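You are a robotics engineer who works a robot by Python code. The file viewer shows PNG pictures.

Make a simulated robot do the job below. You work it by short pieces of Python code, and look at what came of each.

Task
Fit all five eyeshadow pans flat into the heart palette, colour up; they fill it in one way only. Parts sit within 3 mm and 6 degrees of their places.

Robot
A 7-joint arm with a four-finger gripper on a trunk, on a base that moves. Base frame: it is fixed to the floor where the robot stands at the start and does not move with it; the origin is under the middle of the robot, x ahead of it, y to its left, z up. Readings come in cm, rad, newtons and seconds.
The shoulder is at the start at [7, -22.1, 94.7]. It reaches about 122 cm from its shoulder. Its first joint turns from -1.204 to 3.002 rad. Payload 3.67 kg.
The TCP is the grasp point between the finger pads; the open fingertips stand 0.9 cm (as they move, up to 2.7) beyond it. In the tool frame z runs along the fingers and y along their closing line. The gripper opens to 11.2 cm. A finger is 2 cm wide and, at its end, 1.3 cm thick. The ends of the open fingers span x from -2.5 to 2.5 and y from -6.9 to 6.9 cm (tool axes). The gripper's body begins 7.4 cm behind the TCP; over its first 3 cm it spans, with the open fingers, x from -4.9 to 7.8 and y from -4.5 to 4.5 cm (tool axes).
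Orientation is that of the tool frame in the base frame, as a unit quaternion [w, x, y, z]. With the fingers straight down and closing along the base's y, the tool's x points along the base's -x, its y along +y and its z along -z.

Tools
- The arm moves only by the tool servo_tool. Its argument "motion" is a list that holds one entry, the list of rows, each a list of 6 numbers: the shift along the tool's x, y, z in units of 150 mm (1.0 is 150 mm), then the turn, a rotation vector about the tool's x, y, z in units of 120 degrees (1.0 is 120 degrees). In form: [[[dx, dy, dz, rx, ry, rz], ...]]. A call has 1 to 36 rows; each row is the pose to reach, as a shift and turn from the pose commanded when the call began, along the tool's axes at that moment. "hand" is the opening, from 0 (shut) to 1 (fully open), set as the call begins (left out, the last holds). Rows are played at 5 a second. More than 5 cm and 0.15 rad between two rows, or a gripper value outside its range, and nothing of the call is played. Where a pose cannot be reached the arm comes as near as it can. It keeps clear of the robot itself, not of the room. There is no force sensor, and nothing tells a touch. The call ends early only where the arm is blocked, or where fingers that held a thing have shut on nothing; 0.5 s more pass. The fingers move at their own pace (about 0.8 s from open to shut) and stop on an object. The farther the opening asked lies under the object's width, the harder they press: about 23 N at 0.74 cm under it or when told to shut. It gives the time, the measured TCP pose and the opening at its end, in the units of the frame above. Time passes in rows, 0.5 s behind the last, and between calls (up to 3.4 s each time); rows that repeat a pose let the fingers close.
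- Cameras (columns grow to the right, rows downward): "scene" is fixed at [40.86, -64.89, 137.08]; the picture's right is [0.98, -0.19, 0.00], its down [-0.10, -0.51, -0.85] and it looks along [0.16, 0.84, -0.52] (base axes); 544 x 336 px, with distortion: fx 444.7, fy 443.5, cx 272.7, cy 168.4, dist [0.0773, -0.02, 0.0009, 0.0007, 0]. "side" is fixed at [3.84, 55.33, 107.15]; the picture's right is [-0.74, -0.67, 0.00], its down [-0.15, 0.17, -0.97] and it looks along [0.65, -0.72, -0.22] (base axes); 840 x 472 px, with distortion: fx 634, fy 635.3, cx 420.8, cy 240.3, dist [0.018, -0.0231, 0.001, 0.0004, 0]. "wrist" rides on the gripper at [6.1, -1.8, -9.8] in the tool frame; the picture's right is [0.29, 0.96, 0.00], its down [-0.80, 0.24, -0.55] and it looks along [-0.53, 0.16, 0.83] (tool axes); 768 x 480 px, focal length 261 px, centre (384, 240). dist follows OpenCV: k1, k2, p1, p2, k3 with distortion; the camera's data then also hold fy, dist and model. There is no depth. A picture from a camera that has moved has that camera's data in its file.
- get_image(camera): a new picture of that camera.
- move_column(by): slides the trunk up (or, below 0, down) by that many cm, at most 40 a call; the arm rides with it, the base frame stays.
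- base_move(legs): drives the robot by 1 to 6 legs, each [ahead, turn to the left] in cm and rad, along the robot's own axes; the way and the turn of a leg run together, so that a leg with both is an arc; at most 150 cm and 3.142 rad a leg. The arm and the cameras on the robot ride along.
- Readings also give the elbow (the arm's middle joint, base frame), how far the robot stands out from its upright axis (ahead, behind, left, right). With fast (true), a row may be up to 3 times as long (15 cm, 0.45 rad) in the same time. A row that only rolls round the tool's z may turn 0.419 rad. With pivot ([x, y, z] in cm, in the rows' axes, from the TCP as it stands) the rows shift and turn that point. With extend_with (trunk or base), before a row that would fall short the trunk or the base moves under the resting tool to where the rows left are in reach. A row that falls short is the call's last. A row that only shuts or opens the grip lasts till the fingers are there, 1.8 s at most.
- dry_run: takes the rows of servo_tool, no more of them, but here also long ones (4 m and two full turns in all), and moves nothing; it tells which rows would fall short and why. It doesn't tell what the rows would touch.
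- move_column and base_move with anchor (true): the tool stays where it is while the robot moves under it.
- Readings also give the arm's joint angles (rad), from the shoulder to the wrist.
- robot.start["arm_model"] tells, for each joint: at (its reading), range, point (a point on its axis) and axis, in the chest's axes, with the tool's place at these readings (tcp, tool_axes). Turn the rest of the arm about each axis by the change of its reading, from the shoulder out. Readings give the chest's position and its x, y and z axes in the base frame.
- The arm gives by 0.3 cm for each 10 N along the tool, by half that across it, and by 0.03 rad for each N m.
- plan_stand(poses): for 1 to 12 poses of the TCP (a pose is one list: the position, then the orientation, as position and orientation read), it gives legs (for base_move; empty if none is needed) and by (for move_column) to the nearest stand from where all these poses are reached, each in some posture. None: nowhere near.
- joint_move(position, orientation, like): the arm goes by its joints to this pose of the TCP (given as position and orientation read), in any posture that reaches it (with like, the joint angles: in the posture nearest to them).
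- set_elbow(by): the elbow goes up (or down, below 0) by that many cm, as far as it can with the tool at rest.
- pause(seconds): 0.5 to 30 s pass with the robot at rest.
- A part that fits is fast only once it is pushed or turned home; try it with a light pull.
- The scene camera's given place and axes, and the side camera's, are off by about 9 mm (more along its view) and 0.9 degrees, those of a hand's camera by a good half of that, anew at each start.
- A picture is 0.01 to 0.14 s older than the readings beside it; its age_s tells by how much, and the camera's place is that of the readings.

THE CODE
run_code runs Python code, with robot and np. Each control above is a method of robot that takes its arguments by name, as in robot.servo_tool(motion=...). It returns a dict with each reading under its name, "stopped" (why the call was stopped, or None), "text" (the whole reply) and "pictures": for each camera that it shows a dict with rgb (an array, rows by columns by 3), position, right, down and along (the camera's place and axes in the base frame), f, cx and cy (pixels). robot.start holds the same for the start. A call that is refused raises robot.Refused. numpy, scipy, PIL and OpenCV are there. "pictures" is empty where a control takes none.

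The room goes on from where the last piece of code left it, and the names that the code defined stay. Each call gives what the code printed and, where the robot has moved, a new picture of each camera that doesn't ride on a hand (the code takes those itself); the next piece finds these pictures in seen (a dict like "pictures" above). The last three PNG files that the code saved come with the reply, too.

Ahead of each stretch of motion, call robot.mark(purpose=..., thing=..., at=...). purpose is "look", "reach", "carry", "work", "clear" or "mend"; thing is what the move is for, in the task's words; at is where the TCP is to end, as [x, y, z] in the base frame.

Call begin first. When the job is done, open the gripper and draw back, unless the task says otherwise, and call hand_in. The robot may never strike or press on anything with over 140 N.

Request:
begin()

```text
The code runs in /workdir/runs/start0.
time_s: 0.0
position: [68.96, -24.99, 103.65]
orientation: [0.0, 0.001, 1.0, 0.0]
grip_width: 11.2
joint angles: [2.873, 0.065, 0.002, 1.761, -0.07, -1.114, 0.016]
elbow: [24.26, -25.48, 143.85]
trunk travel left (down, up): [-39.5, 44.5]
robot x, y, heading: [0.05, 0.05, 0.001]
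stands out: [74.0, 28.0, 30.0, 32.9]
chest position: [0.03, 0.08, 94.68]
chest axes: [[1.0, 0.0, -0.0001], [0.0, 1.0, 0.0003], [0.0001, -0.0003, 1.0]]
at 0 s; pictures: scene, side
```

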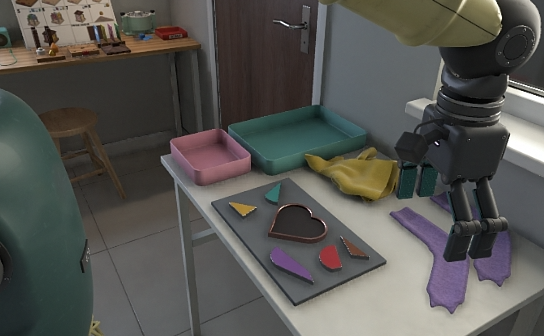

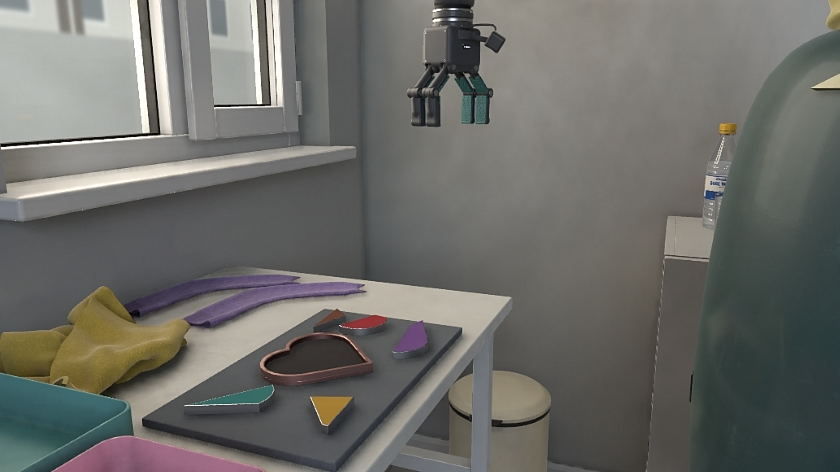

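```python
import cv2, json
from PIL import Image
s=robot.start
for k,v in s.items():
    if k not in('pictures','text'): print(k,v)
for k,p in s['pictures'].items():
    print(k,{a:b for a,b in p.items() if a!='rgb'})
w=robot.get_image(camera='wrist')
print(w['text'])
p=w['pictures']['wrist']; print({a:b for a,b in p.items() if a!='rgb'})
W0=p
Image.fromarray(p['rgb']).resize((1536,960),Image.LANCZOS).save('w0.png')
S0=s['pictures']['scene'];D0=s['pictures']['side']
Image.fromarray(S0['rgb'][165:315,200:400]).resize((1200,900),Image.LANCZOS).save('s0.png')
Image.fromarray(D0['rgb'][290:472,130:480]).resize((1400,728),Image.LANCZOS).save('d0.png')
```

```text
stopped None
time_s 0.0
position [68.96, -24.99, 103.65]
orientation [0.0, 0.001, 1.0, 0.0]
grip_width 11.2
joint angles [2.873, 0.065, 0.002, 1.761, -0.07, -1.114, 0.016]
elbow [24.26, -25.48, 143.85]
trunk travel left (down, up) [-39.5, 44.5]
robot x, y, heading [0.05, 0.05, 0.001]
stands out [74.0, 28.0, 30.0, 32.9]
chest position [0.03, 0.08, 94.68]
chest axes [[1.0, 0.0, -0.0001], [0.0, 1.0, 0.0003], [0.0001, -0.0003, 1.0]]
arm_model {'at': [2.87299, 0.06493, 0.00192, 1.76051, -0.07034, -1.11282, 0.01571], 'range': [[-1.15192, 2.96706], [-0.40143, 2.56563], [-2.56563, 2.56563], [0.03491, 2.51327], [-2.86234, 2.86234], [-2.00713, 2.00713], [-3.00197, 3.00197]], 'point': [[6.99, -13.59, 0.01], [6.99, -22.12, 0.02], [11.12, -23.13, 15.03], [24.28, -25.47, 49.08], [39.67, -25.49, 45.56], [68.95, -25.03, 31.14], [68.95, -25.04, 25.64]], 'axis': [[0.0, -1.0, 0.0003], [0.9642, -0.0001, -0.2653], [0.2647, -0.0646, 0.9622], [0.0154, 0.9979, 0.0628], [0.8969, 0.0139, -0.4419], [0.0157, -0.9999, 0.0003], [0.0002, -0.0003, -1.0]], 'slides': [False, False, False, False, False, False, False], 'tcp': [68.95, -25.04, 8.99], 'tool_axes':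 [[-1.0, 0.0, -0.0002], [0.0, 1.0, -0.0003], [0.0002, -0.0003, -1.0]]}
scene {'position': array([ 40.86, -64.89, 137.08]), 'right': array([ 0.9826, -0.1856,  0.    ]), 'down': array([-0.0964, -0.5103, -0.8545]), 'along': array([ 0.1586,  0.8397, -0.5194]), 'f': 444.7, 'cx': 272.7, 'cy': 168.4, 'fy': 443.5, 'dist': array([ 0.0773, -0.02  ,  0.0009,  0.0007,  0.    ]), 'model': 'radial', 'age_s': 0.026}
wrist {'position': array([ 62.79, -26.89, 113.41]), 'right': array([-0.2876,  0.9578, -0.0014]), 'down': array([0.7967, 0.24  , 0.5547]), 'along': array([ 0.5315,  0.1585, -0.832 ]), 'f': 261.2, 'cx': 384.0, 'cy': 240.0, 'age_s': 0.045}
side {'position': array([  3.84,  55.33, 107.15]), 'right': array([-0.7437, -0.6685,  0.    ]), 'down': array([-0.15  ,  0.1669, -0.9745]), 'along': array([ 0.6514, -0.7248, -0.2244]), 'f': 634.0, 'cx': 420.8, 'cy': 240.3, 'fy': 635.3, 'dist': array([ 0.018 , -0.0231,  0.001 ,  0.0004,  0.    ]), 'model': 'radial', 'age_s': 0.036}
taken
{'position': array([ 62.79, -26.89, 113.41]), 'right': array([-0.2876,  0.9578, -0.0014]), 'down': array([0.7967, 0.24  , 0.5547]), 'along': array([ 0.5315,  0.1585, -0.832 ]), 'f': 261.2, 'cx': 384.0, 'cy': 240.0, 'age_s': 0.045}
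at 0 s; pictures: w0.png, s0.png, d0.png
```

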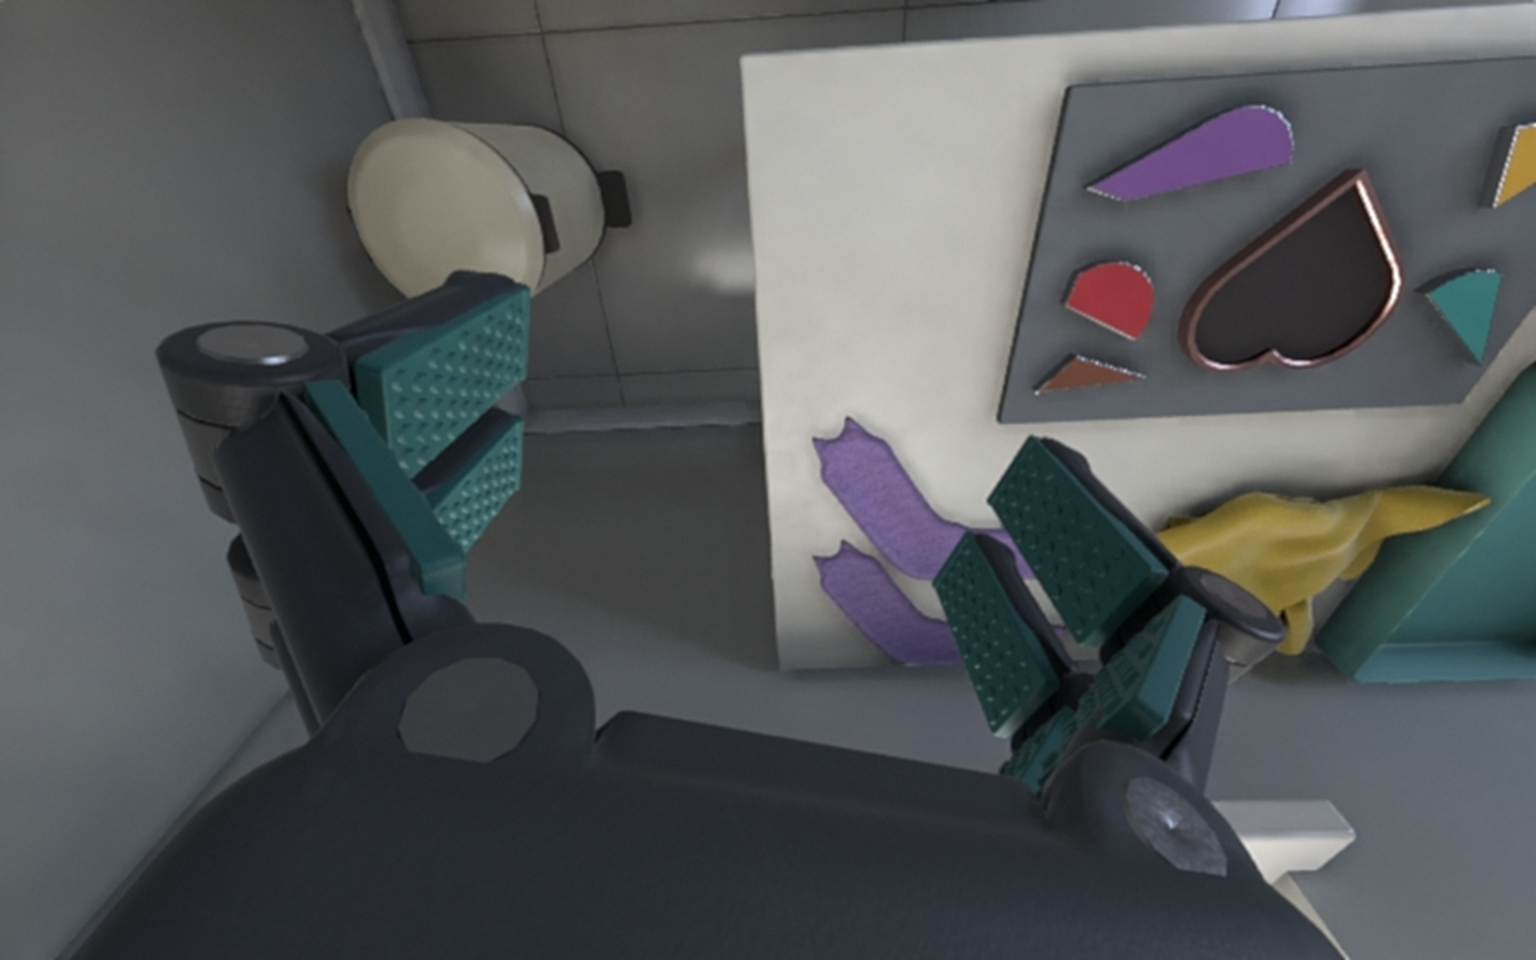

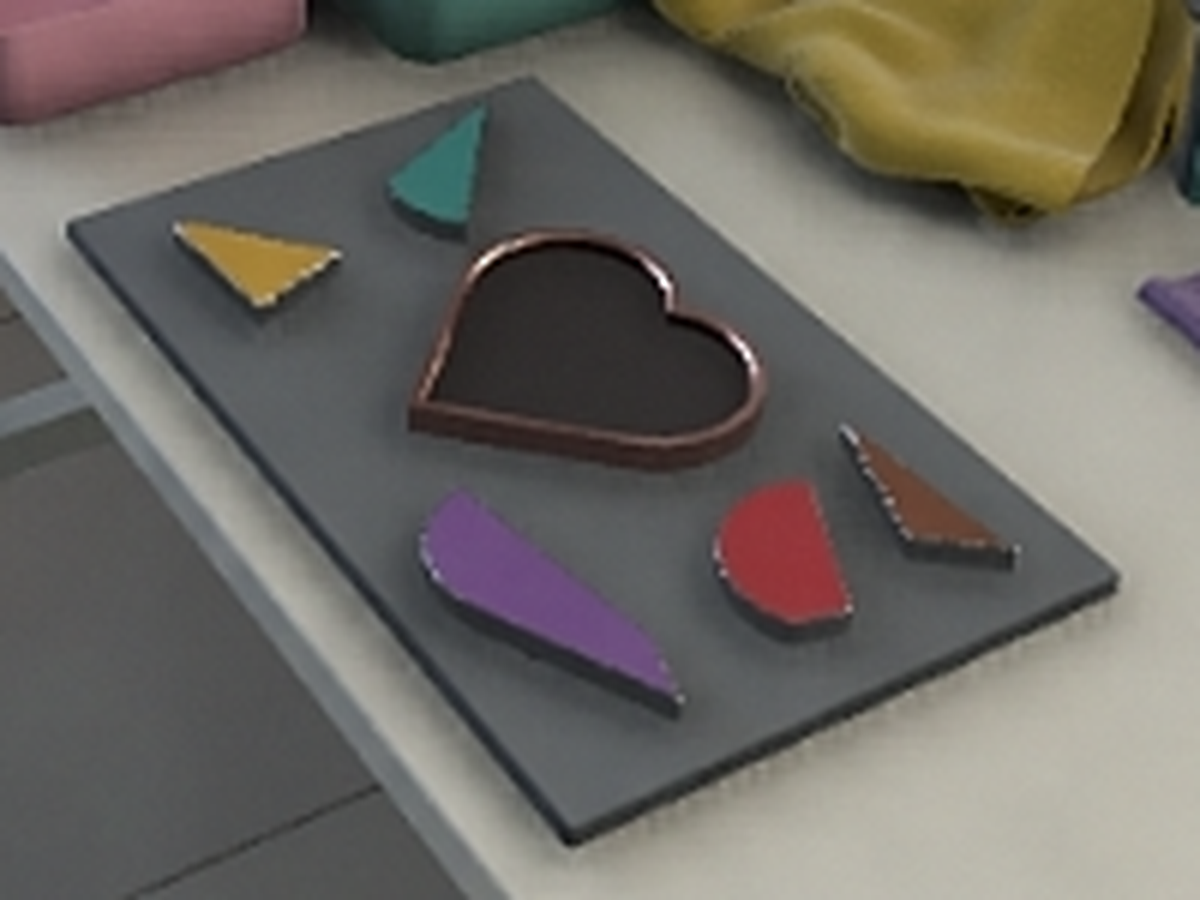

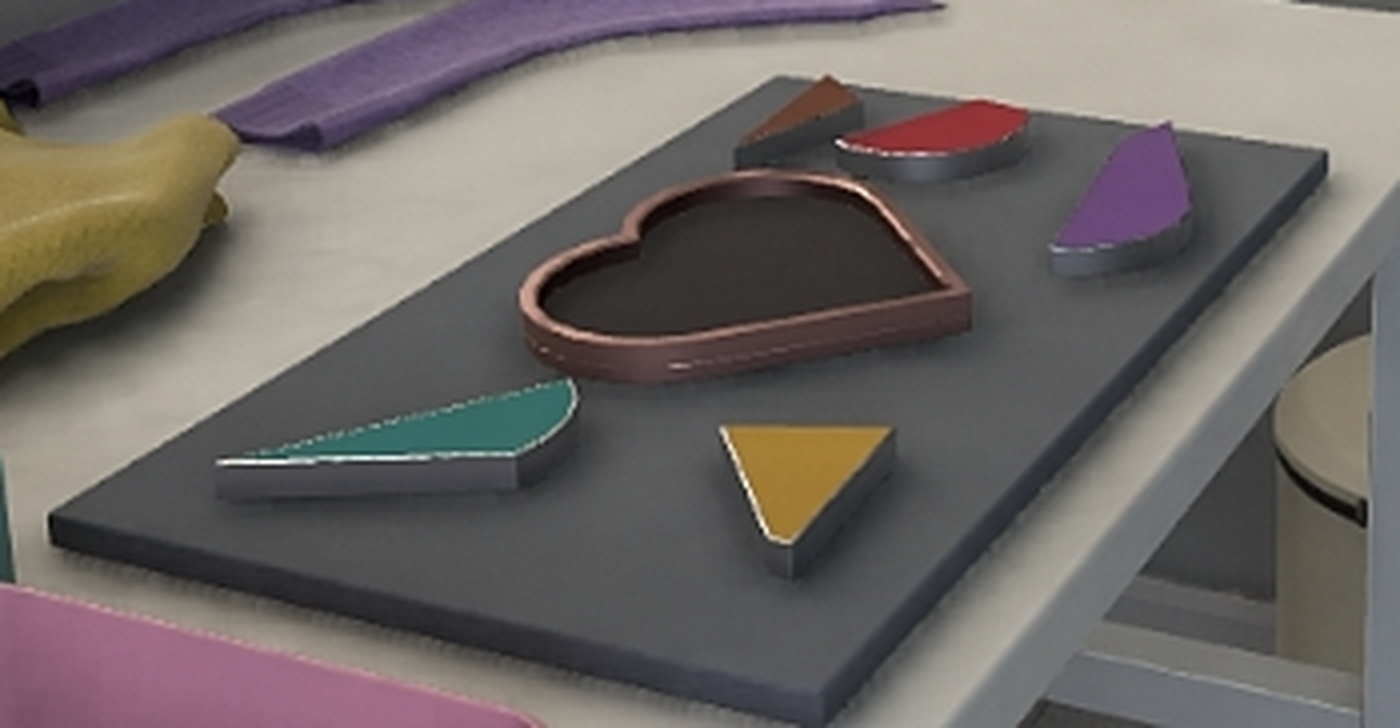

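```python
from scipy.spatial.transform import Rotation as Rot
from scipy.optimize import least_squares
def camR(c):
    R=np.array([c['right'],c['down'],c['along']],float)
    u,_,vt=np.linalg.svd(R); return u@vt
def Kd(c):
    return np.array([[c['f'],0,c['cx']],[0,c.get('fy',c['f']),c['cy']],[0,0,1.]]), np.array(c.get('dist',np.zeros(5)),float)
def proj(c,P):
    P=np.atleast_2d(np.array(P,float)); K,d=Kd(c)
    X=(P-c['position'])@camR(c).T
    x=X[:,0]/X[:,2];y=X[:,1]/X[:,2];r2=x*x+y*y
    k=1+d[0]*r2+d[1]*r2*r2+d[4]*r2**3
    xd=x*k+2*d[2]*x*y+d[3]*(r2+2*x*x); yd=y*k+d[2]*(r2+2*y*y)+2*d[3]*x*y
    return np.c_[K[0,0]*xd+K[0,2],K[1,1]*yd+K[1,2]]
def rays(c,uv):
    K,d=Kd(c); uv=np.array(uv,float).reshape(-1,1,2)
    n=cv2.undistortPoints(uv,K,d).reshape(-1,2)
    return np.c_[n,np.ones(len(n))]@camR(c)
def onz(c,uv,z):
    r=rays(c,uv); t=(z-c['position'][2])/r[:,2]
    return c['position']+r*t[:,None]
def tri(obs):
    A=np.zeros((3,3));b=np.zeros(3)
    for c,uv in obs:
        r=rays(c,uv)[0];r/=np.linalg.norm(r);M=np.eye(3)-np.outer(r,r);A+=M;b+=M@c['position']
    P=np.linalg.solve(A,b)
    return P,[np.round(proj(c,P)[0]-uv,1) for c,uv in obs]
fs=lambda x,y:np.array([200+(x+.5)/6-.5,165+(y+.5)/6-.5])
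fd=lambda x,y:np.array([130+(x+.5)/4-.5,290+(y+.5)/4-.5])
fw=lambda x,y:np.array([(x+.5)/2-.5,(y+.5)/2-.5])
pts={
'matA':dict(s=fs(570,832),d=fd(1327,150),w=fw(1070,87)),
'matB':dict(s=fs(1118,572),d=fd(778,75),w=fw(1002,419)),
'matC':dict(s=fs(532,75),d=fd(50,513),w=fw(1465,402)),
'matD':dict(s=fs(66,224),d=fd(824,692)),
'purTip':dict(s=fs(683,699),d=fd(1170,121),w=fw(1088,188)),
'tealTip':dict(s=fs(487,102),d=fd(217,462),w=fw(1481,364)),
'brA':dict(s=fs(843,427),d=fd(736,148),w=fw(1146,377)),
'brB':dict(s=fs(1018,549),d=fd(829,74),w=fw(1036,393)),
'yTip':dict(s=fs(174,226),d=fd(785,544)),
'y1':dict(s=fs(341,255),d=fd(722,428),w=fw(1495,207)),
'y2':dict(s=fs(262,306),d=fd(894,428),w=fw(1515,126)),
'heartTip':dict(s=fs(412,404),d=fd(969,290),w=fw(1363,171)),
}
cm={'s':S0,'d':D0,'w':W0}
for k,o in pts.items():
    P,e=tri([(cm[a],uv) for a,uv in o.items()]);print(k,P.round(2),e)
```

```text
matA [ 55.41 -10.77  75.24] [array([ 2. , -1.6]), array([1.1, 1.6]), array([ 0.6, -2.5])]
matB [75.83 -3.13 75.2 ] [array([ 1.5, -1.6]), array([1.6, 1.7]), array([ 0.4, -0.6])]
matC [63.53 30.71 75.32] [array([ 1.8, -1.8]), array([0.5, 1.8]), array([ 0.3, -3.3])]
matD [42.65 22.93 75.39] [array([ 1.1, -1.1]), array([3.3, 2.6])]
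purTip [59.69 -7.21 76.29] [array([ 1.3, -1.4]), array([0.6, 1.2]), array([ 0. , -1.8])]
tealTip [60.9  27.49 76.28] [array([ 2. , -1.8]), array([1.2, 2.6]), array([ 1.1, -3.1])]
brA [68.93  4.55 76.22] [array([ 2.2, -1.9]), array([0.7, 1.5]), array([ 0.5, -2.8])]
brB [72.5  -2.61 76.25] [array([ 1.9, -1.5]), array([0.4, 1. ]), array([ 0.4, -2.3])]
yTip [46.74 20.58 76.42] [array([ 1. , -1.3]), array([3.1, 2.6])]
y1 [53.05 17.8  76.29] [array([ 1.7, -1.7]), array([0.3, 1.7]), array([ 0.4, -3.7])]
y2 [49.6  14.84 76.32] [array([ 1.8, -1. ]), array([0.7, 1.9]), array([ 2.4, -3.3])]
heartTip [54.02  7.95 76.61] [array([ 1.7, -1.4]), array([0.4, 1.6]), array([ 0.9, -3.2])]
at 0 s; pictures: none, as the robot has not moved
```

```python
def pert(c,v):
    c2=dict(c); R=camR(c)@Rot.from_rotvec(v[3:]).as_matrix().T
    c2['position']=c['position']+v[:3]; c2['right'],c2['down'],c2['along']=R; return c2
names=list(pts)
P0=np.array([tri([(cm[a],uv) for a,uv in pts[k].items()])[0] for k in names])
def res(x):
    cs={a:pert(cm[a],x[6*i:6*i+6]) for i,a in enumerate('sdw')}
    P=x[20:].reshape(-1,3); r=[]
    for i,k in enumerate(names):
        for a,uv in pts[k].items(): r+=list((proj(cs[a],P[i])[0]-uv)/0.5)
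        if k.startswith('mat'): r.append((P[i,2]-x[18])/0.01)
        elif k!='heartTip': r.append((P[i,2]-x[19])/0.01)
    for i,sc in enumerate([1,1,.55]):
        r+=list(x[6*i:6*i+3]/(.6*sc))+list(x[6*i+3:6*i+6]/(np.radians(.6)*sc))
    return np.array(r)
sol=least_squares(res,np.r_[np.zeros(18),75.3,76.3,P0.ravel()])
x=sol.x;print(sol.cost,x[18:20]);print(x[:18].reshape(3,6).round(3))
for k,P in zip(names,x[20:].reshape(-1,3)):print(k,P.round(2))
S1,D1,W1=[pert(cm[a],x[6*i:6*i+6]) for i,a in enumerate('sdw')]
def ortho(c,z,x0,x1,y0,y1,ppc,img=None):
    # picture: right = -y, up = +x
    ys=y1-(np.arange(int((y1-y0)*ppc))+.5)/ppc; xs=x1-(np.arange(int((x1-x0)*ppc))+.5)/ppc
    Y,X=np.meshgrid(ys,xs)
    uv=proj(c,np.c_[X.ravel(),Y.ravel(),np.full(X.size,z)]).astype(np.float32)
    return cv2.remap(c['rgb'] if img is None else img,uv[:,0].reshape(X.shape),uv[:,1].reshape(X.shape),cv2.INTER_CUBIC)
for n,c in zip('sdw',(S1,D1,W1)):
    Image.fromarray(ortho(c,x[19],42,78,-12,32,28)).save(f'o_{n}.png')
```

```text
15.199671803460467 [75.49232911 76.48486238]
[[-0.225 -0.041 -0.371  0.006 -0.01  -0.004]
 [ 0.121  0.109 -0.034 -0.002  0.    -0.003]
 [ 0.031 -0.021  0.122 -0.003  0.001  0.004]]
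matA [ 55.6  -10.94  75.49]
matB [75.93 -3.26 75.49]
matC [63.69 30.59 75.49]
matD [43.1  22.87 75.49]
purTip [59.81 -7.35 76.49]
tealTip [61.12 27.36 76.48]
brA [69.09  4.39 76.48]
brB [72.64 -2.75 76.49]
yTip [47.26 20.46 76.49]
y1 [53.21 17.65 76.48]
y2 [49.83 14.62 76.48]
heartTip [54.2   7.77 76.8 ]
at 0 s; pictures: o_s.png, o_d.png, o_w.png
```

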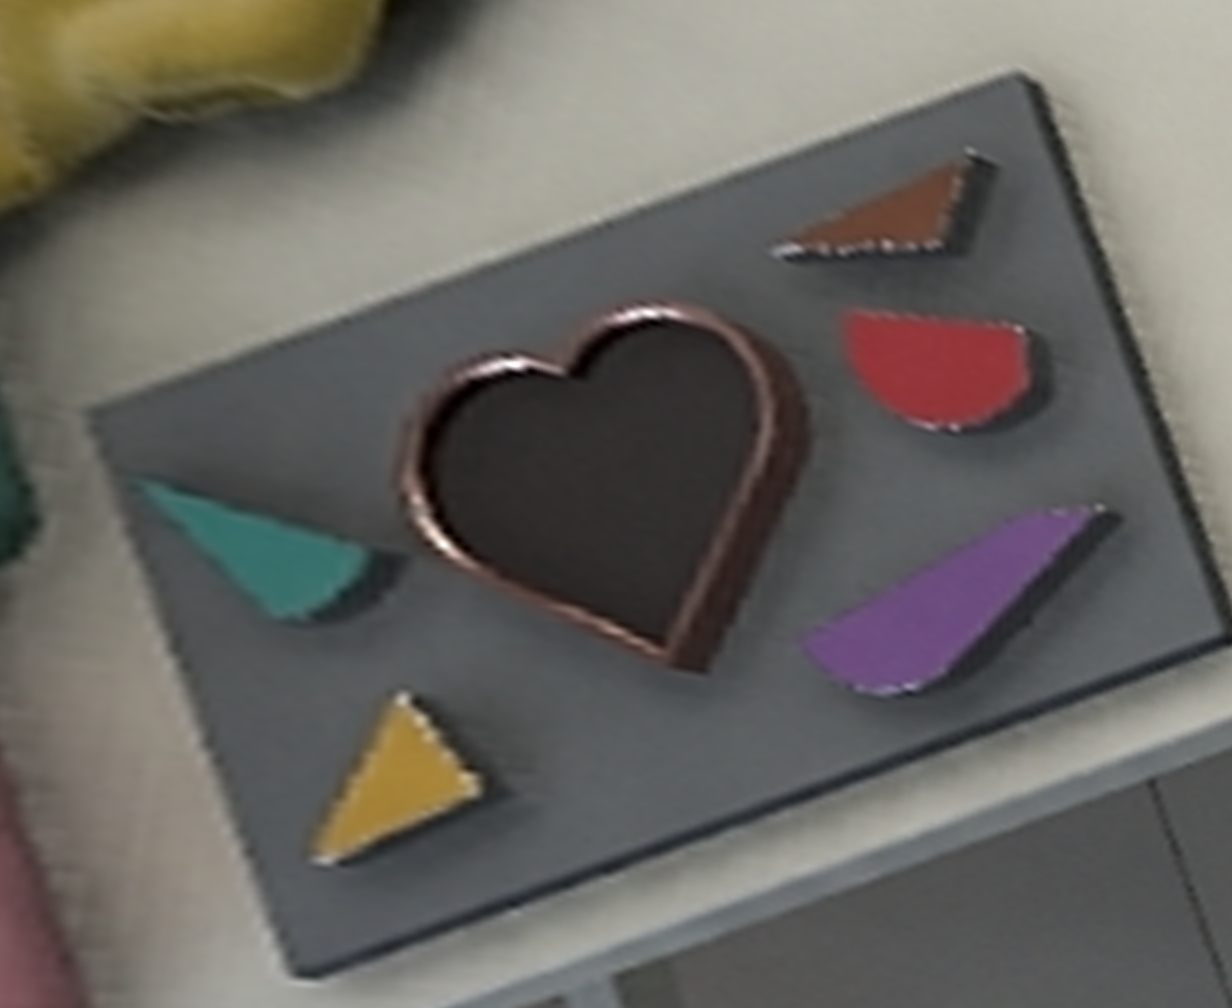

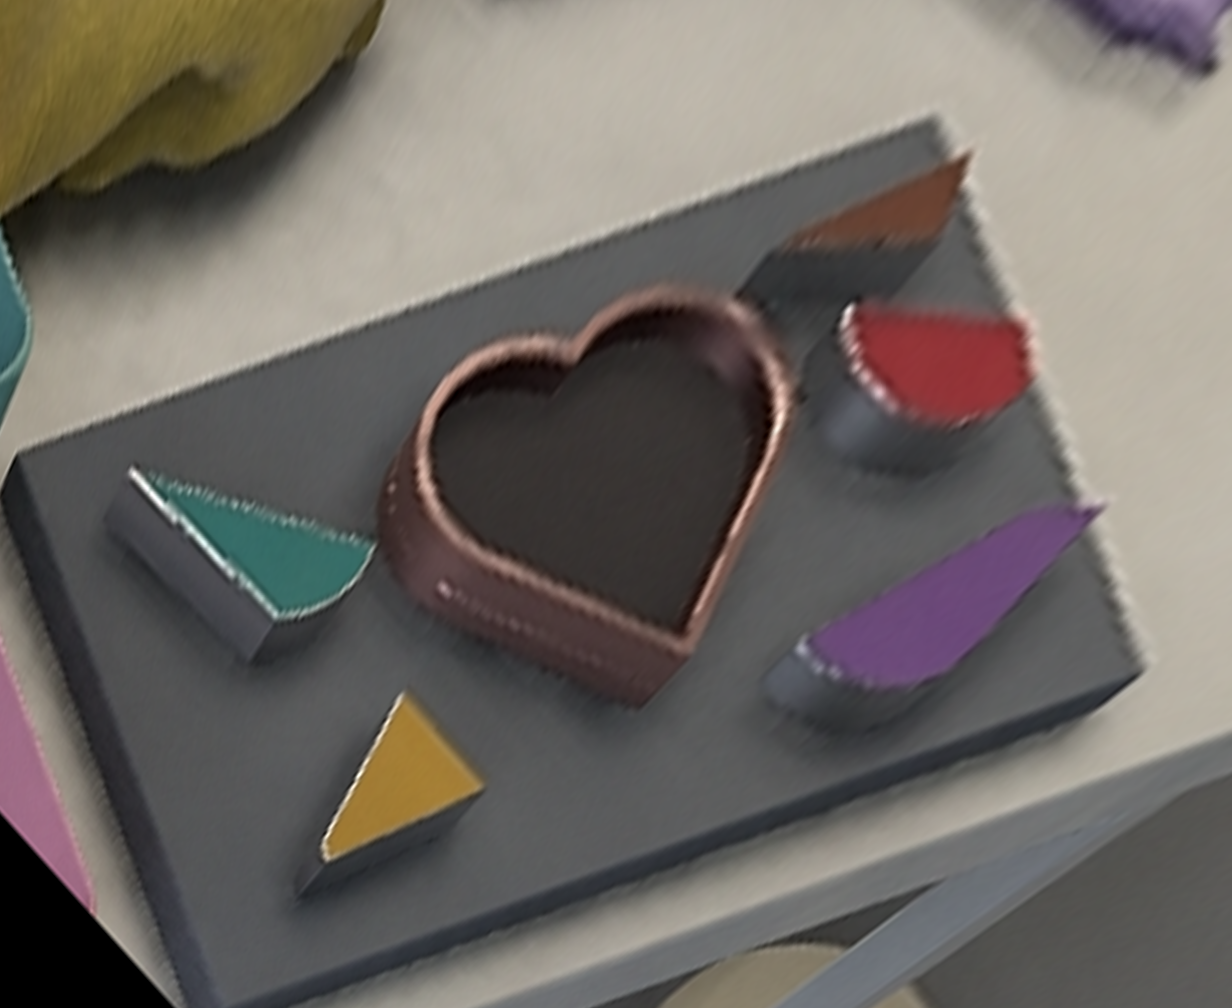

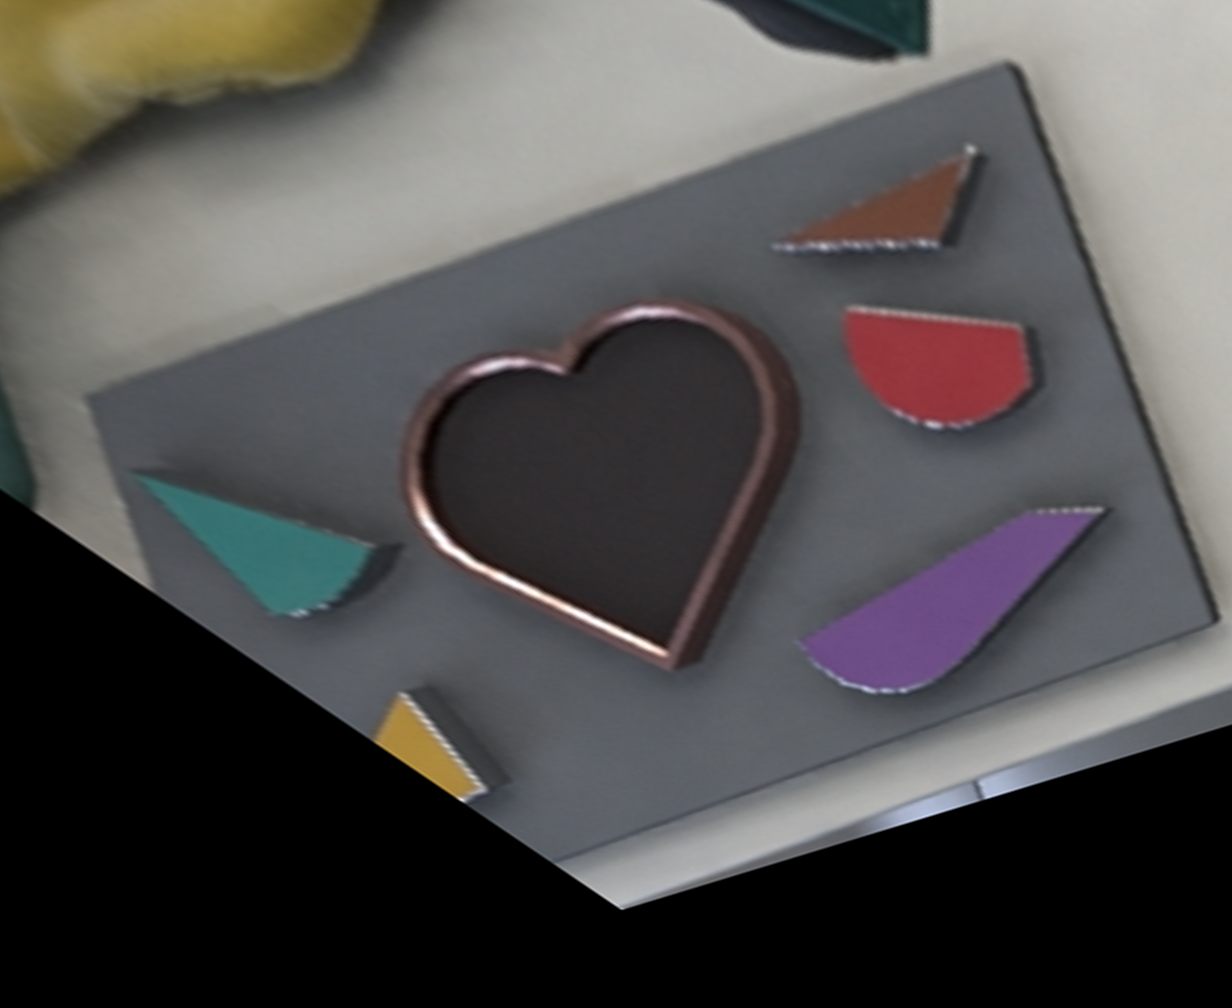

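```python
def o2b(p): 
    p=np.atleast_2d(np.array(p,float)); return np.c_[78-(p[:,1]+.5)/28,32-(p[:,0]+.5)/28]
rough={
'purple':o2b([(1106,508),(960,660),(930,682),(890,692),(850,686),(820,670),(800,645),(1030,512)]),
'red':o2b([(846,308),(1022,325),(1030,385),(990,418),(940,428),(895,412),(858,372)]),
'teal':o2b([(132,470),(375,546),(355,585),(320,610),(278,617)]),
'yellow':o2b([(403,692),(485,790),(328,862),(322,848)]),
'brown':o2b([(772,247),(972,148),(941,244)]),
'heart':o2b([(668,650),(480,555),(435,505),(425,450),(455,395),(510,372),(567,377),(600,335),(655,320),(720,340),(758,395),(752,460)])}
def Rtool(psi): return Rot.from_euler('z',psi,degrees=True).as_matrix()@np.diag([-1.,1,-1])
def q2R(q): return Rot.from_quat([q[1],q[2],q[3],q[0]]).as_matrix()
Rt0=q2R(s['orientation']); 
camT=Rt0.T@(W0['position']-np.array(s['position'])); camRt=camR(W0)@Rt0
print(camT,camRt)
def simcam(p,psi):
    R=Rtool(psi); c=dict(W0); c['position']=np.array(p)+R@camT; c['right'],c['down'],c['along']=camRt@R.T; return c
ims=[]
for p,psi in [((64,-3,93),75),((64.7,-1.3,88),84.5),((63,2,90),84.5),((64.7,-1.3,82),84.5)]:
    im=W0['rgb'].copy(); c=simcam(p,psi)
    for k,P in rough.items():
        cv2.polylines(im,[proj(c,np.c_[P,np.full(len(P),76.5)]).astype(np.int32)],True,(255,255,0),1)
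    ims.append(im)
Image.fromarray(np.vstack([np.hstack(ims[:2]),np.hstack(ims[2:])])).save('a.png')
cmd=dict(p=np.array(s['position'],float),psi=0.0)
def rows_for(poses):
    R=Rtool(cmd['psi'])
    return [list(R.T@(np.array(q[:3])-cmd['p'])/15)+[0,0,-(q[3]-cmd['psi'])/120] for q in poses]
for seq in [[(64.7,-1.3,85,84.5),(64.7,-1.3,78.7,84.5),(64,4,84,0),(64.5,8,79,-83)],
 [(70,-1,85,116),(70,-1,78.7,116),(58,7,79,-25),(55,1,78.7,120),(60,14,79,47)],
 [(58,21,85,-107),(58,21,78.7,-107),(63,13,79,48),(50,17,78.7,-65),(61,8,79,95)]]:
    print(robot.dry_run(motion=[rows_for(seq)])['text'])
```

```text
[ 6.16618766 -1.91233619 -9.76      ] [[ 0.28951791  0.95717166  0.00134154]
 [-0.79621059  0.24160907 -0.55468347]
 [-0.53125143  0.15952265  0.83206036]]
every row is in reach
every row is in reach
every row is in reach
at 0 s; pictures: scene, side, a.png
```

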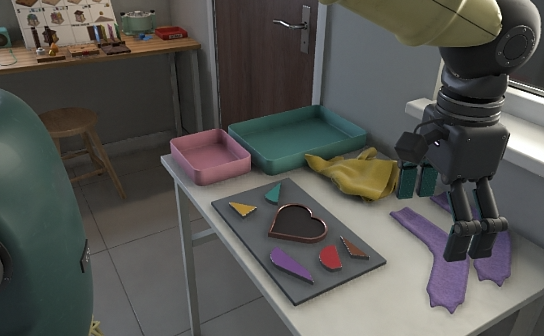

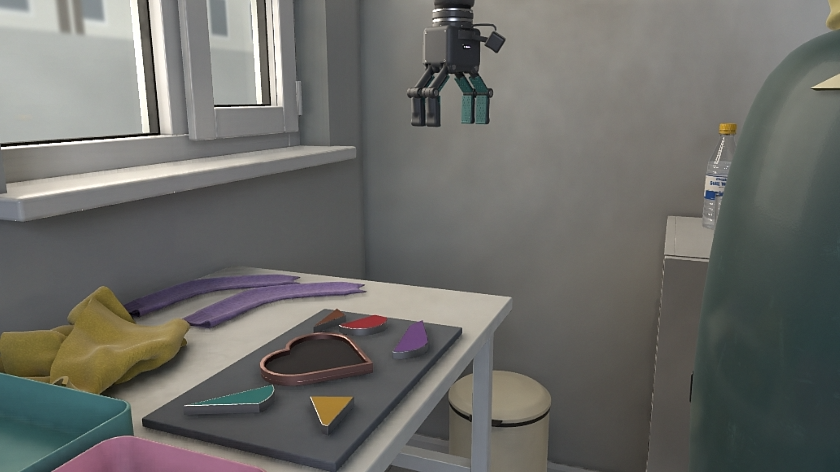

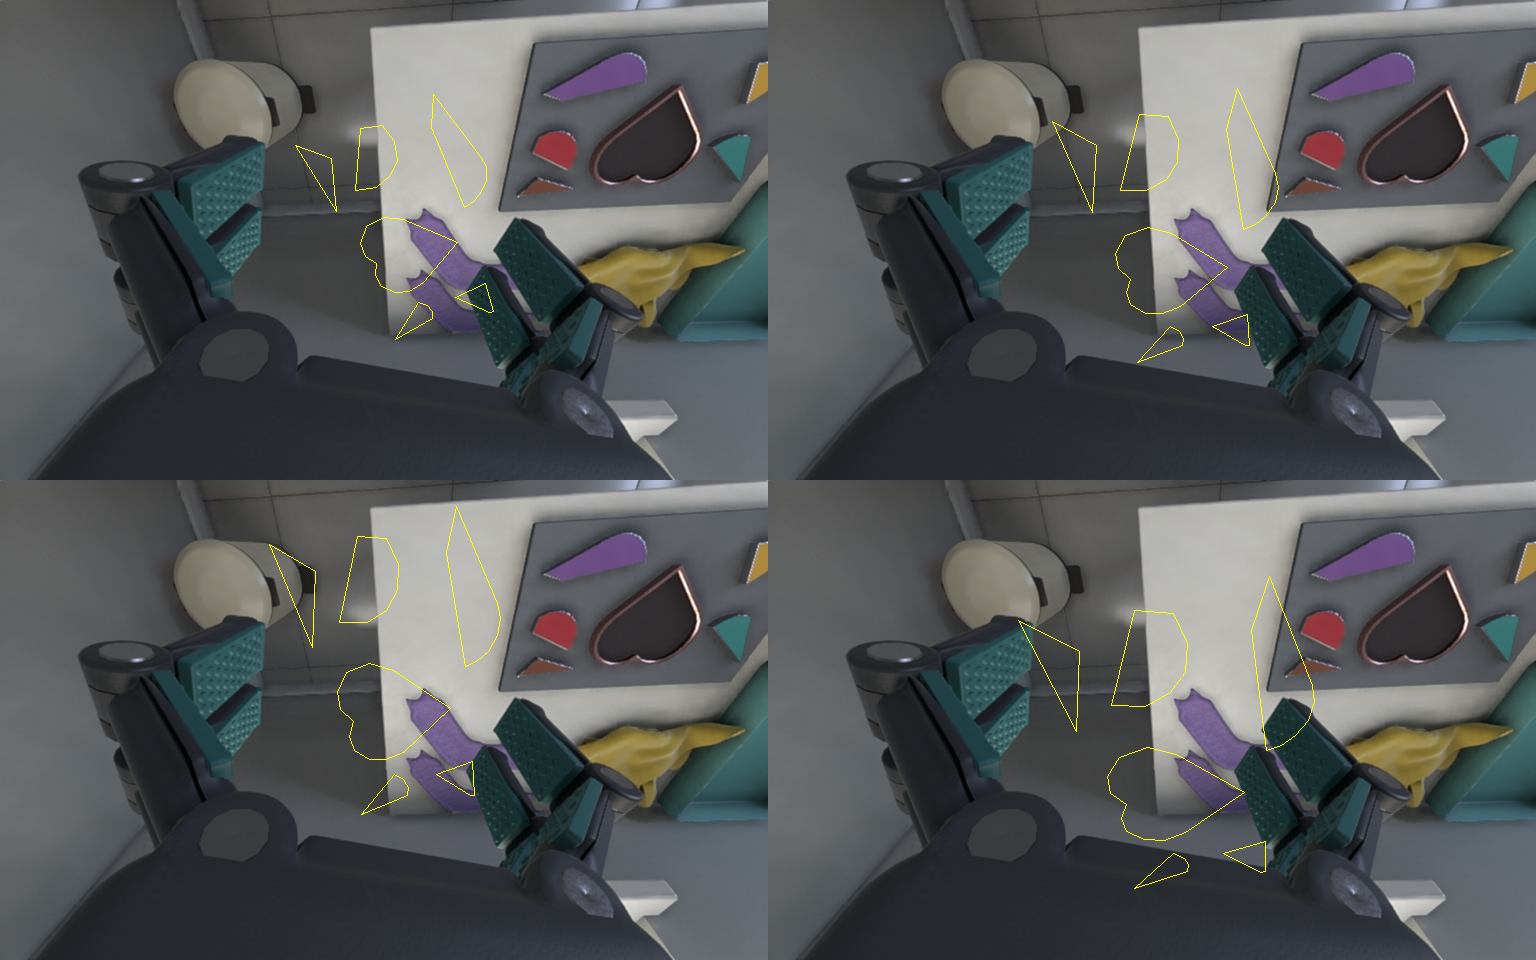

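```python
from scipy.interpolate import PchipInterpolator
LOG=[]
def go(wps,hand=None,vmax=3.0,wmax=8.0,nmin=2,hold=0):
    """wps: list of (x,y,z,psi); smooth path through them, eased at both ends"""
    W=np.array([list(cmd['p'])+[cmd['psi']]]+[list(w) for w in wps],float)
    d=np.maximum(np.linalg.norm(np.diff(W[:,:3],axis=0),axis=1)/vmax,np.abs(np.diff(W[:,3]))/wmax)+1e-6
    t=np.r_[0,np.cumsum(d)]
    Q=PchipInterpolator(t,W)(np.linspace(0,t[-1],600))
    dd=np.maximum(np.linalg.norm(np.diff(Q[:,:3],axis=0),axis=1)/vmax,np.abs(np.diff(Q[:,3]))/wmax)+1e-9
    L=np.r_[0,np.cumsum(dd)]
    n=nmin
    while True:
        v=np.minimum(1,np.minimum(np.arange(1,n+1),np.arange(n,0,-1))/3.)
        if v.sum()>=L[-1]:break
        n+=1
    ss=np.cumsum(v)/v.sum()*L[-1]
    poses=np.array([np.interp(ss,L,Q[:,i]) for i in range(4)]).T
    poses=list(poses)+[poses[-1]]*hold
    kw={} if hand is None else dict(hand=float(hand))
    r=robot.servo_tool(motion=[[[float(a) for a in row] for row in rows_for(poses)]],**kw)
    cmd['p']=W[-1,:3].copy();cmd['psi']=W[-1,3]
    LOG.append((W[-1].copy(),r)); rep(r,len(poses)); return r
def rep(r,n=0):
    R=q2R(r['orientation']); e=Rot.from_matrix(R@Rtool(cmd['psi']).T).as_rotvec(degrees=True)
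    print('rows',n,'stopped',r['stopped'],'t',r['time_s'],'pos',r['position'],'err',(np.array(r['position'])-cmd['p']).round(2),'rot err',e.round(2),'grip',r['grip_width'],'q',r['joint angles'])
V={}
V['w0']=dict(c=W0,r=s,cmd=np.r_[cmd['p'],0])
def snap(name,n=4):
    ps=[robot.get_image(camera='wrist')['pictures']['wrist'] for i in range(n)]
    c=dict(ps[-1]); c['rgb']=np.mean([p['rgb'] for p in ps],axis=0).round().astype(np.uint8)
    print([p['position'] for p in ps], np.abs(ps[0]['rgb'].astype(float)-ps[-1]['rgb']).mean())
    V[name]=dict(c=c,r=LOG[-1][1],cmd=np.r_[cmd['p'],cmd['psi']])
    for k in ('side','scene'): V[name][k]=robot.get_image(camera=k)['pictures'][k]
    Image.fromarray(c['rgb']).resize((1536,960),Image.LANCZOS).save(name+'.png'); return c
robot.mark(purpose='reach',thing='red eyeshadow pan',at=[64.7,-1.3,78.7])
r=go([(64.7,-1.3,88,84.5)])
print(r['text'])
c=snap('w1')
```

```text
rows 13 stopped None t 3.1 pos [64.61, -1.45, 88.1] err [-0.09 -0.15  0.1 ] rot err [ 0.08 -0.08  0.23] grip 11.2 q [2.651, 0.098, 0.515, 1.93, -0.419, -0.857, -0.77]
time_s: 3.1
position: [64.61, -1.45, 88.1]
orientation: [0.001, -0.674, 0.739, 0.0]
grip_width: 11.2
joint angles: [2.651, 0.098, 0.515, 1.93, -0.419, -0.857, -0.77]
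elbow: [34.38, -25.82, 138.94]
joints allow a turn about the tool's z of: [1.745, -2.793]
trunk travel left (down, up): [-39.5, 44.5]
robot x, y, heading: [0.05, 0.05, 0.001]
stands out: [72.6, 28.0, 30.0, 33.6]
chest position: [0.02, 0.07, 94.68]
chest axes: [[1.0, 0.0, 0.0], [0.0, 1.0, 0.0005], [0.0, -0.0005, 1.0]]
[array([65.88, -7.66, 97.74]), array([65.88, -7.66, 97.74]), array([65.88, -7.66, 97.74]), array([65.88, -7.66, 97.74])] 1.5930112485532408
at 3 s; pictures: scene, side, w1.png
```

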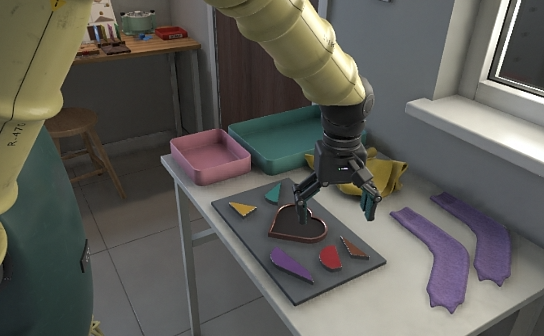

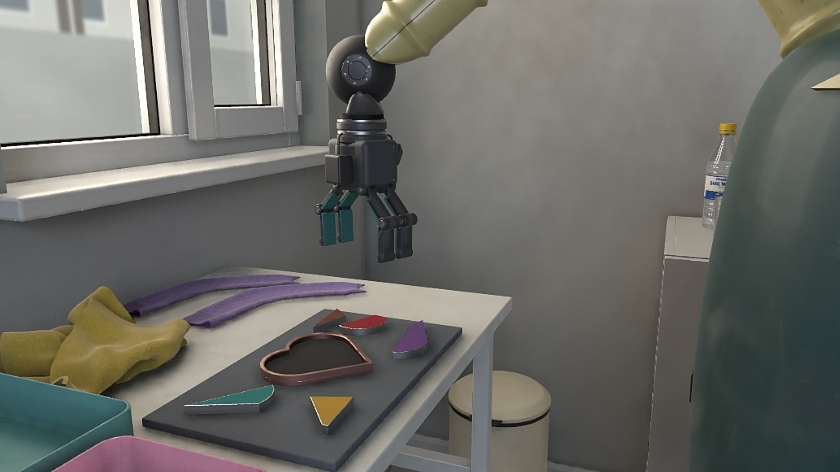

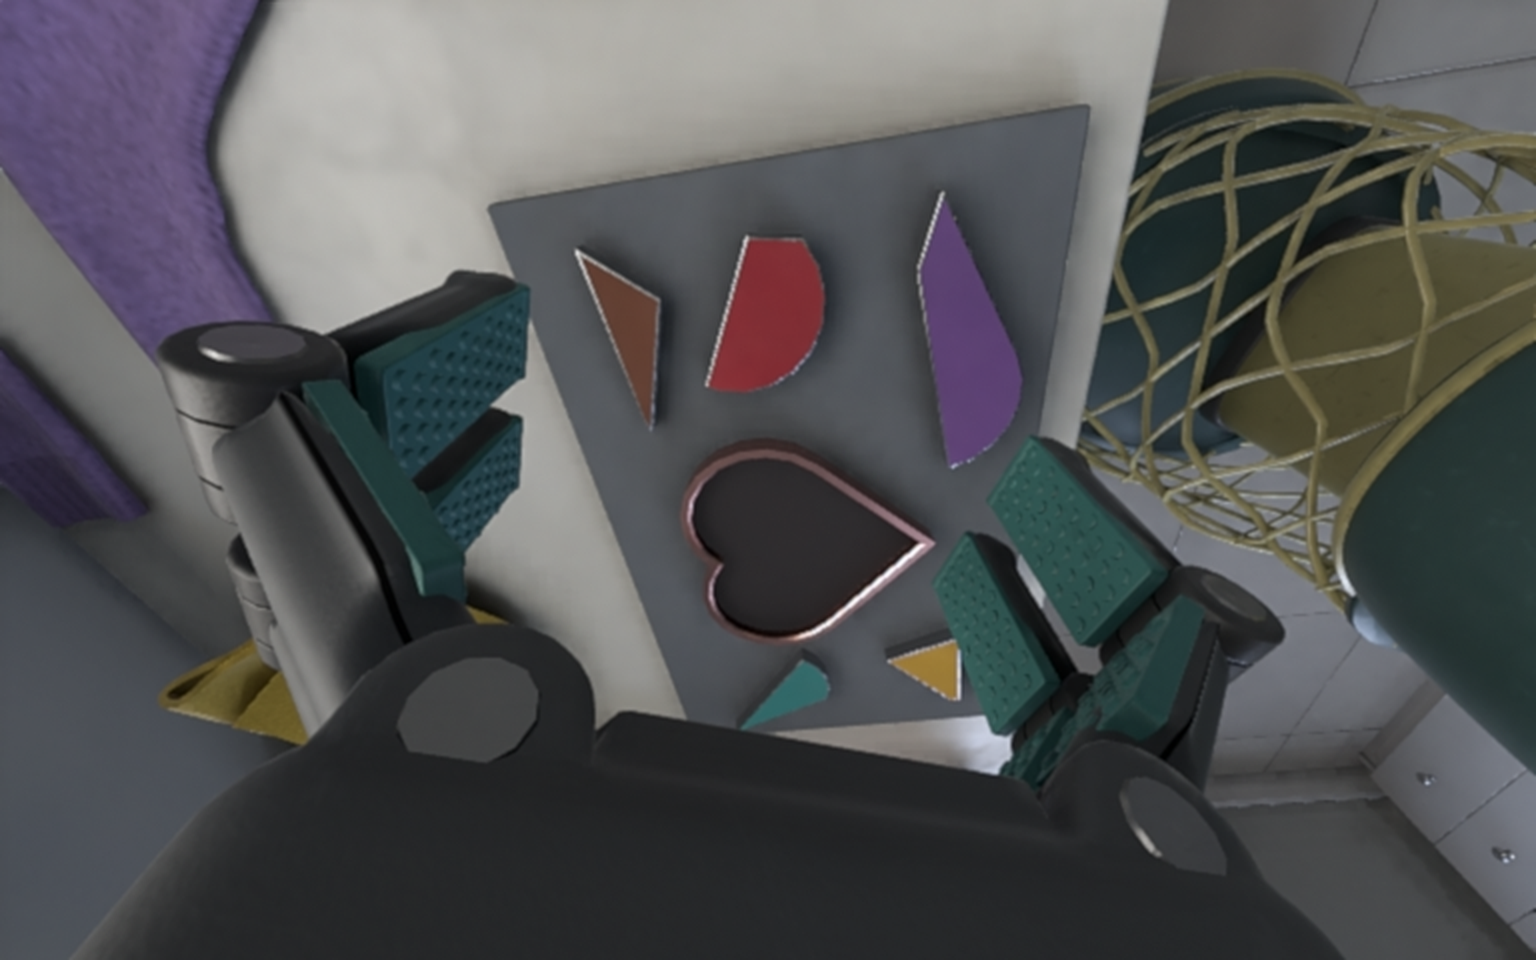

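```python
am=s['arm_model']
def fk(r):
    q=np.array(r['joint angles']);p=np.array(am['tcp'],float);R=np.array(am['tool_axes'],float).T
    for i in range(6,-1,-1):
        a=np.array(am['axis'][i]);a/=np.linalg.norm(a)
        M=Rot.from_rotvec(a*(q[i]-am['at'][i])).as_matrix();o=np.array(am['point'][i])
        p=o+M@(p-o);R=M@R
    C=np.array(r['chest axes']).T
    return np.array(r['chest position'])+C@p,C@R
def cmp(n):
    v=V[n];c=v['c'];Rc=Rtool(v['cmd'][3])
    p,R=fk(v['r'])
    for nm,pp,RR in [('cmd',v['cmd'][:3],Rc),('read',np.array(v['r']['position']),q2R(v['r']['orientation'])),('fk',p,R)]:
        print(n,nm,pp.round(2),(RR.T@(c['position']-pp)).round(3),Rot.from_matrix(camR(c)@RR).as_rotvec(degrees=True).round(3))
cmp('w0');cmp('w1')
def crop(c,x0,y0,x1,y1,k,name=None,grid=10):
    im=cv2.resize(c['rgb'][y0:y1,x0:x1],None,fx=k,fy=k,interpolation=cv2.INTER_CUBIC)
    im=(255*(im/255.)**0.7).astype(np.uint8)
    if grid:
        for x in range(-(-x0//grid)*grid,x1,grid):
            X=int((x-x0+.5)*k);cv2.line(im,(X,0),(X,8),(255,255,0),1);cv2.putText(im,str(x),(X-12,20),0,.4,(255,255,0),1)
        for y in range(-(-y0//grid)*grid,y1,grid):
            Y=int((y-y0+.5)*k);cv2.line(im,(0,Y),(8,Y),(255,255,0),1);cv2.putText(im,str(y),(10,Y+4),0,.4,(255,255,0),1)
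    if name: Image.fromarray(im).save(name)
    return im
c=V['w1']['c']
crop(c,170,125,290,285,7,'a.png');crop(c,455,205,595,375,7,'b.png')
Image.fromarray(ortho(c,76.48,42,78,-12,32,28)).save('c.png')
```

```text
w0 cmd [ 68.96 -24.99 103.65] [ 6.17 -1.9  -9.76] [ 28.868  21.572 -71.019]
w0 read [ 68.96 -24.99 103.65] [ 6.166 -1.912 -9.76 ] [ 28.883  21.539 -70.909]
w0 fk [ 68.94 -24.95 103.63] [ 6.16  -1.937 -9.767] [ 28.909  21.655 -70.976]
w1 cmd [64.7 -1.3 88. ] [ 6.218 -1.784 -9.74 ] [ 28.836  21.59  -70.571]
w1 read [64.61 -1.45 88.1 ] [ 6.053 -1.848 -9.646] [ 28.817  21.54  -70.832]
w1 fk [64.56 -1.36 88.05] [ 6.141 -1.911 -9.691] [ 28.886  21.525 -70.913]
at 3 s; pictures: a.png, b.png, c.png
```

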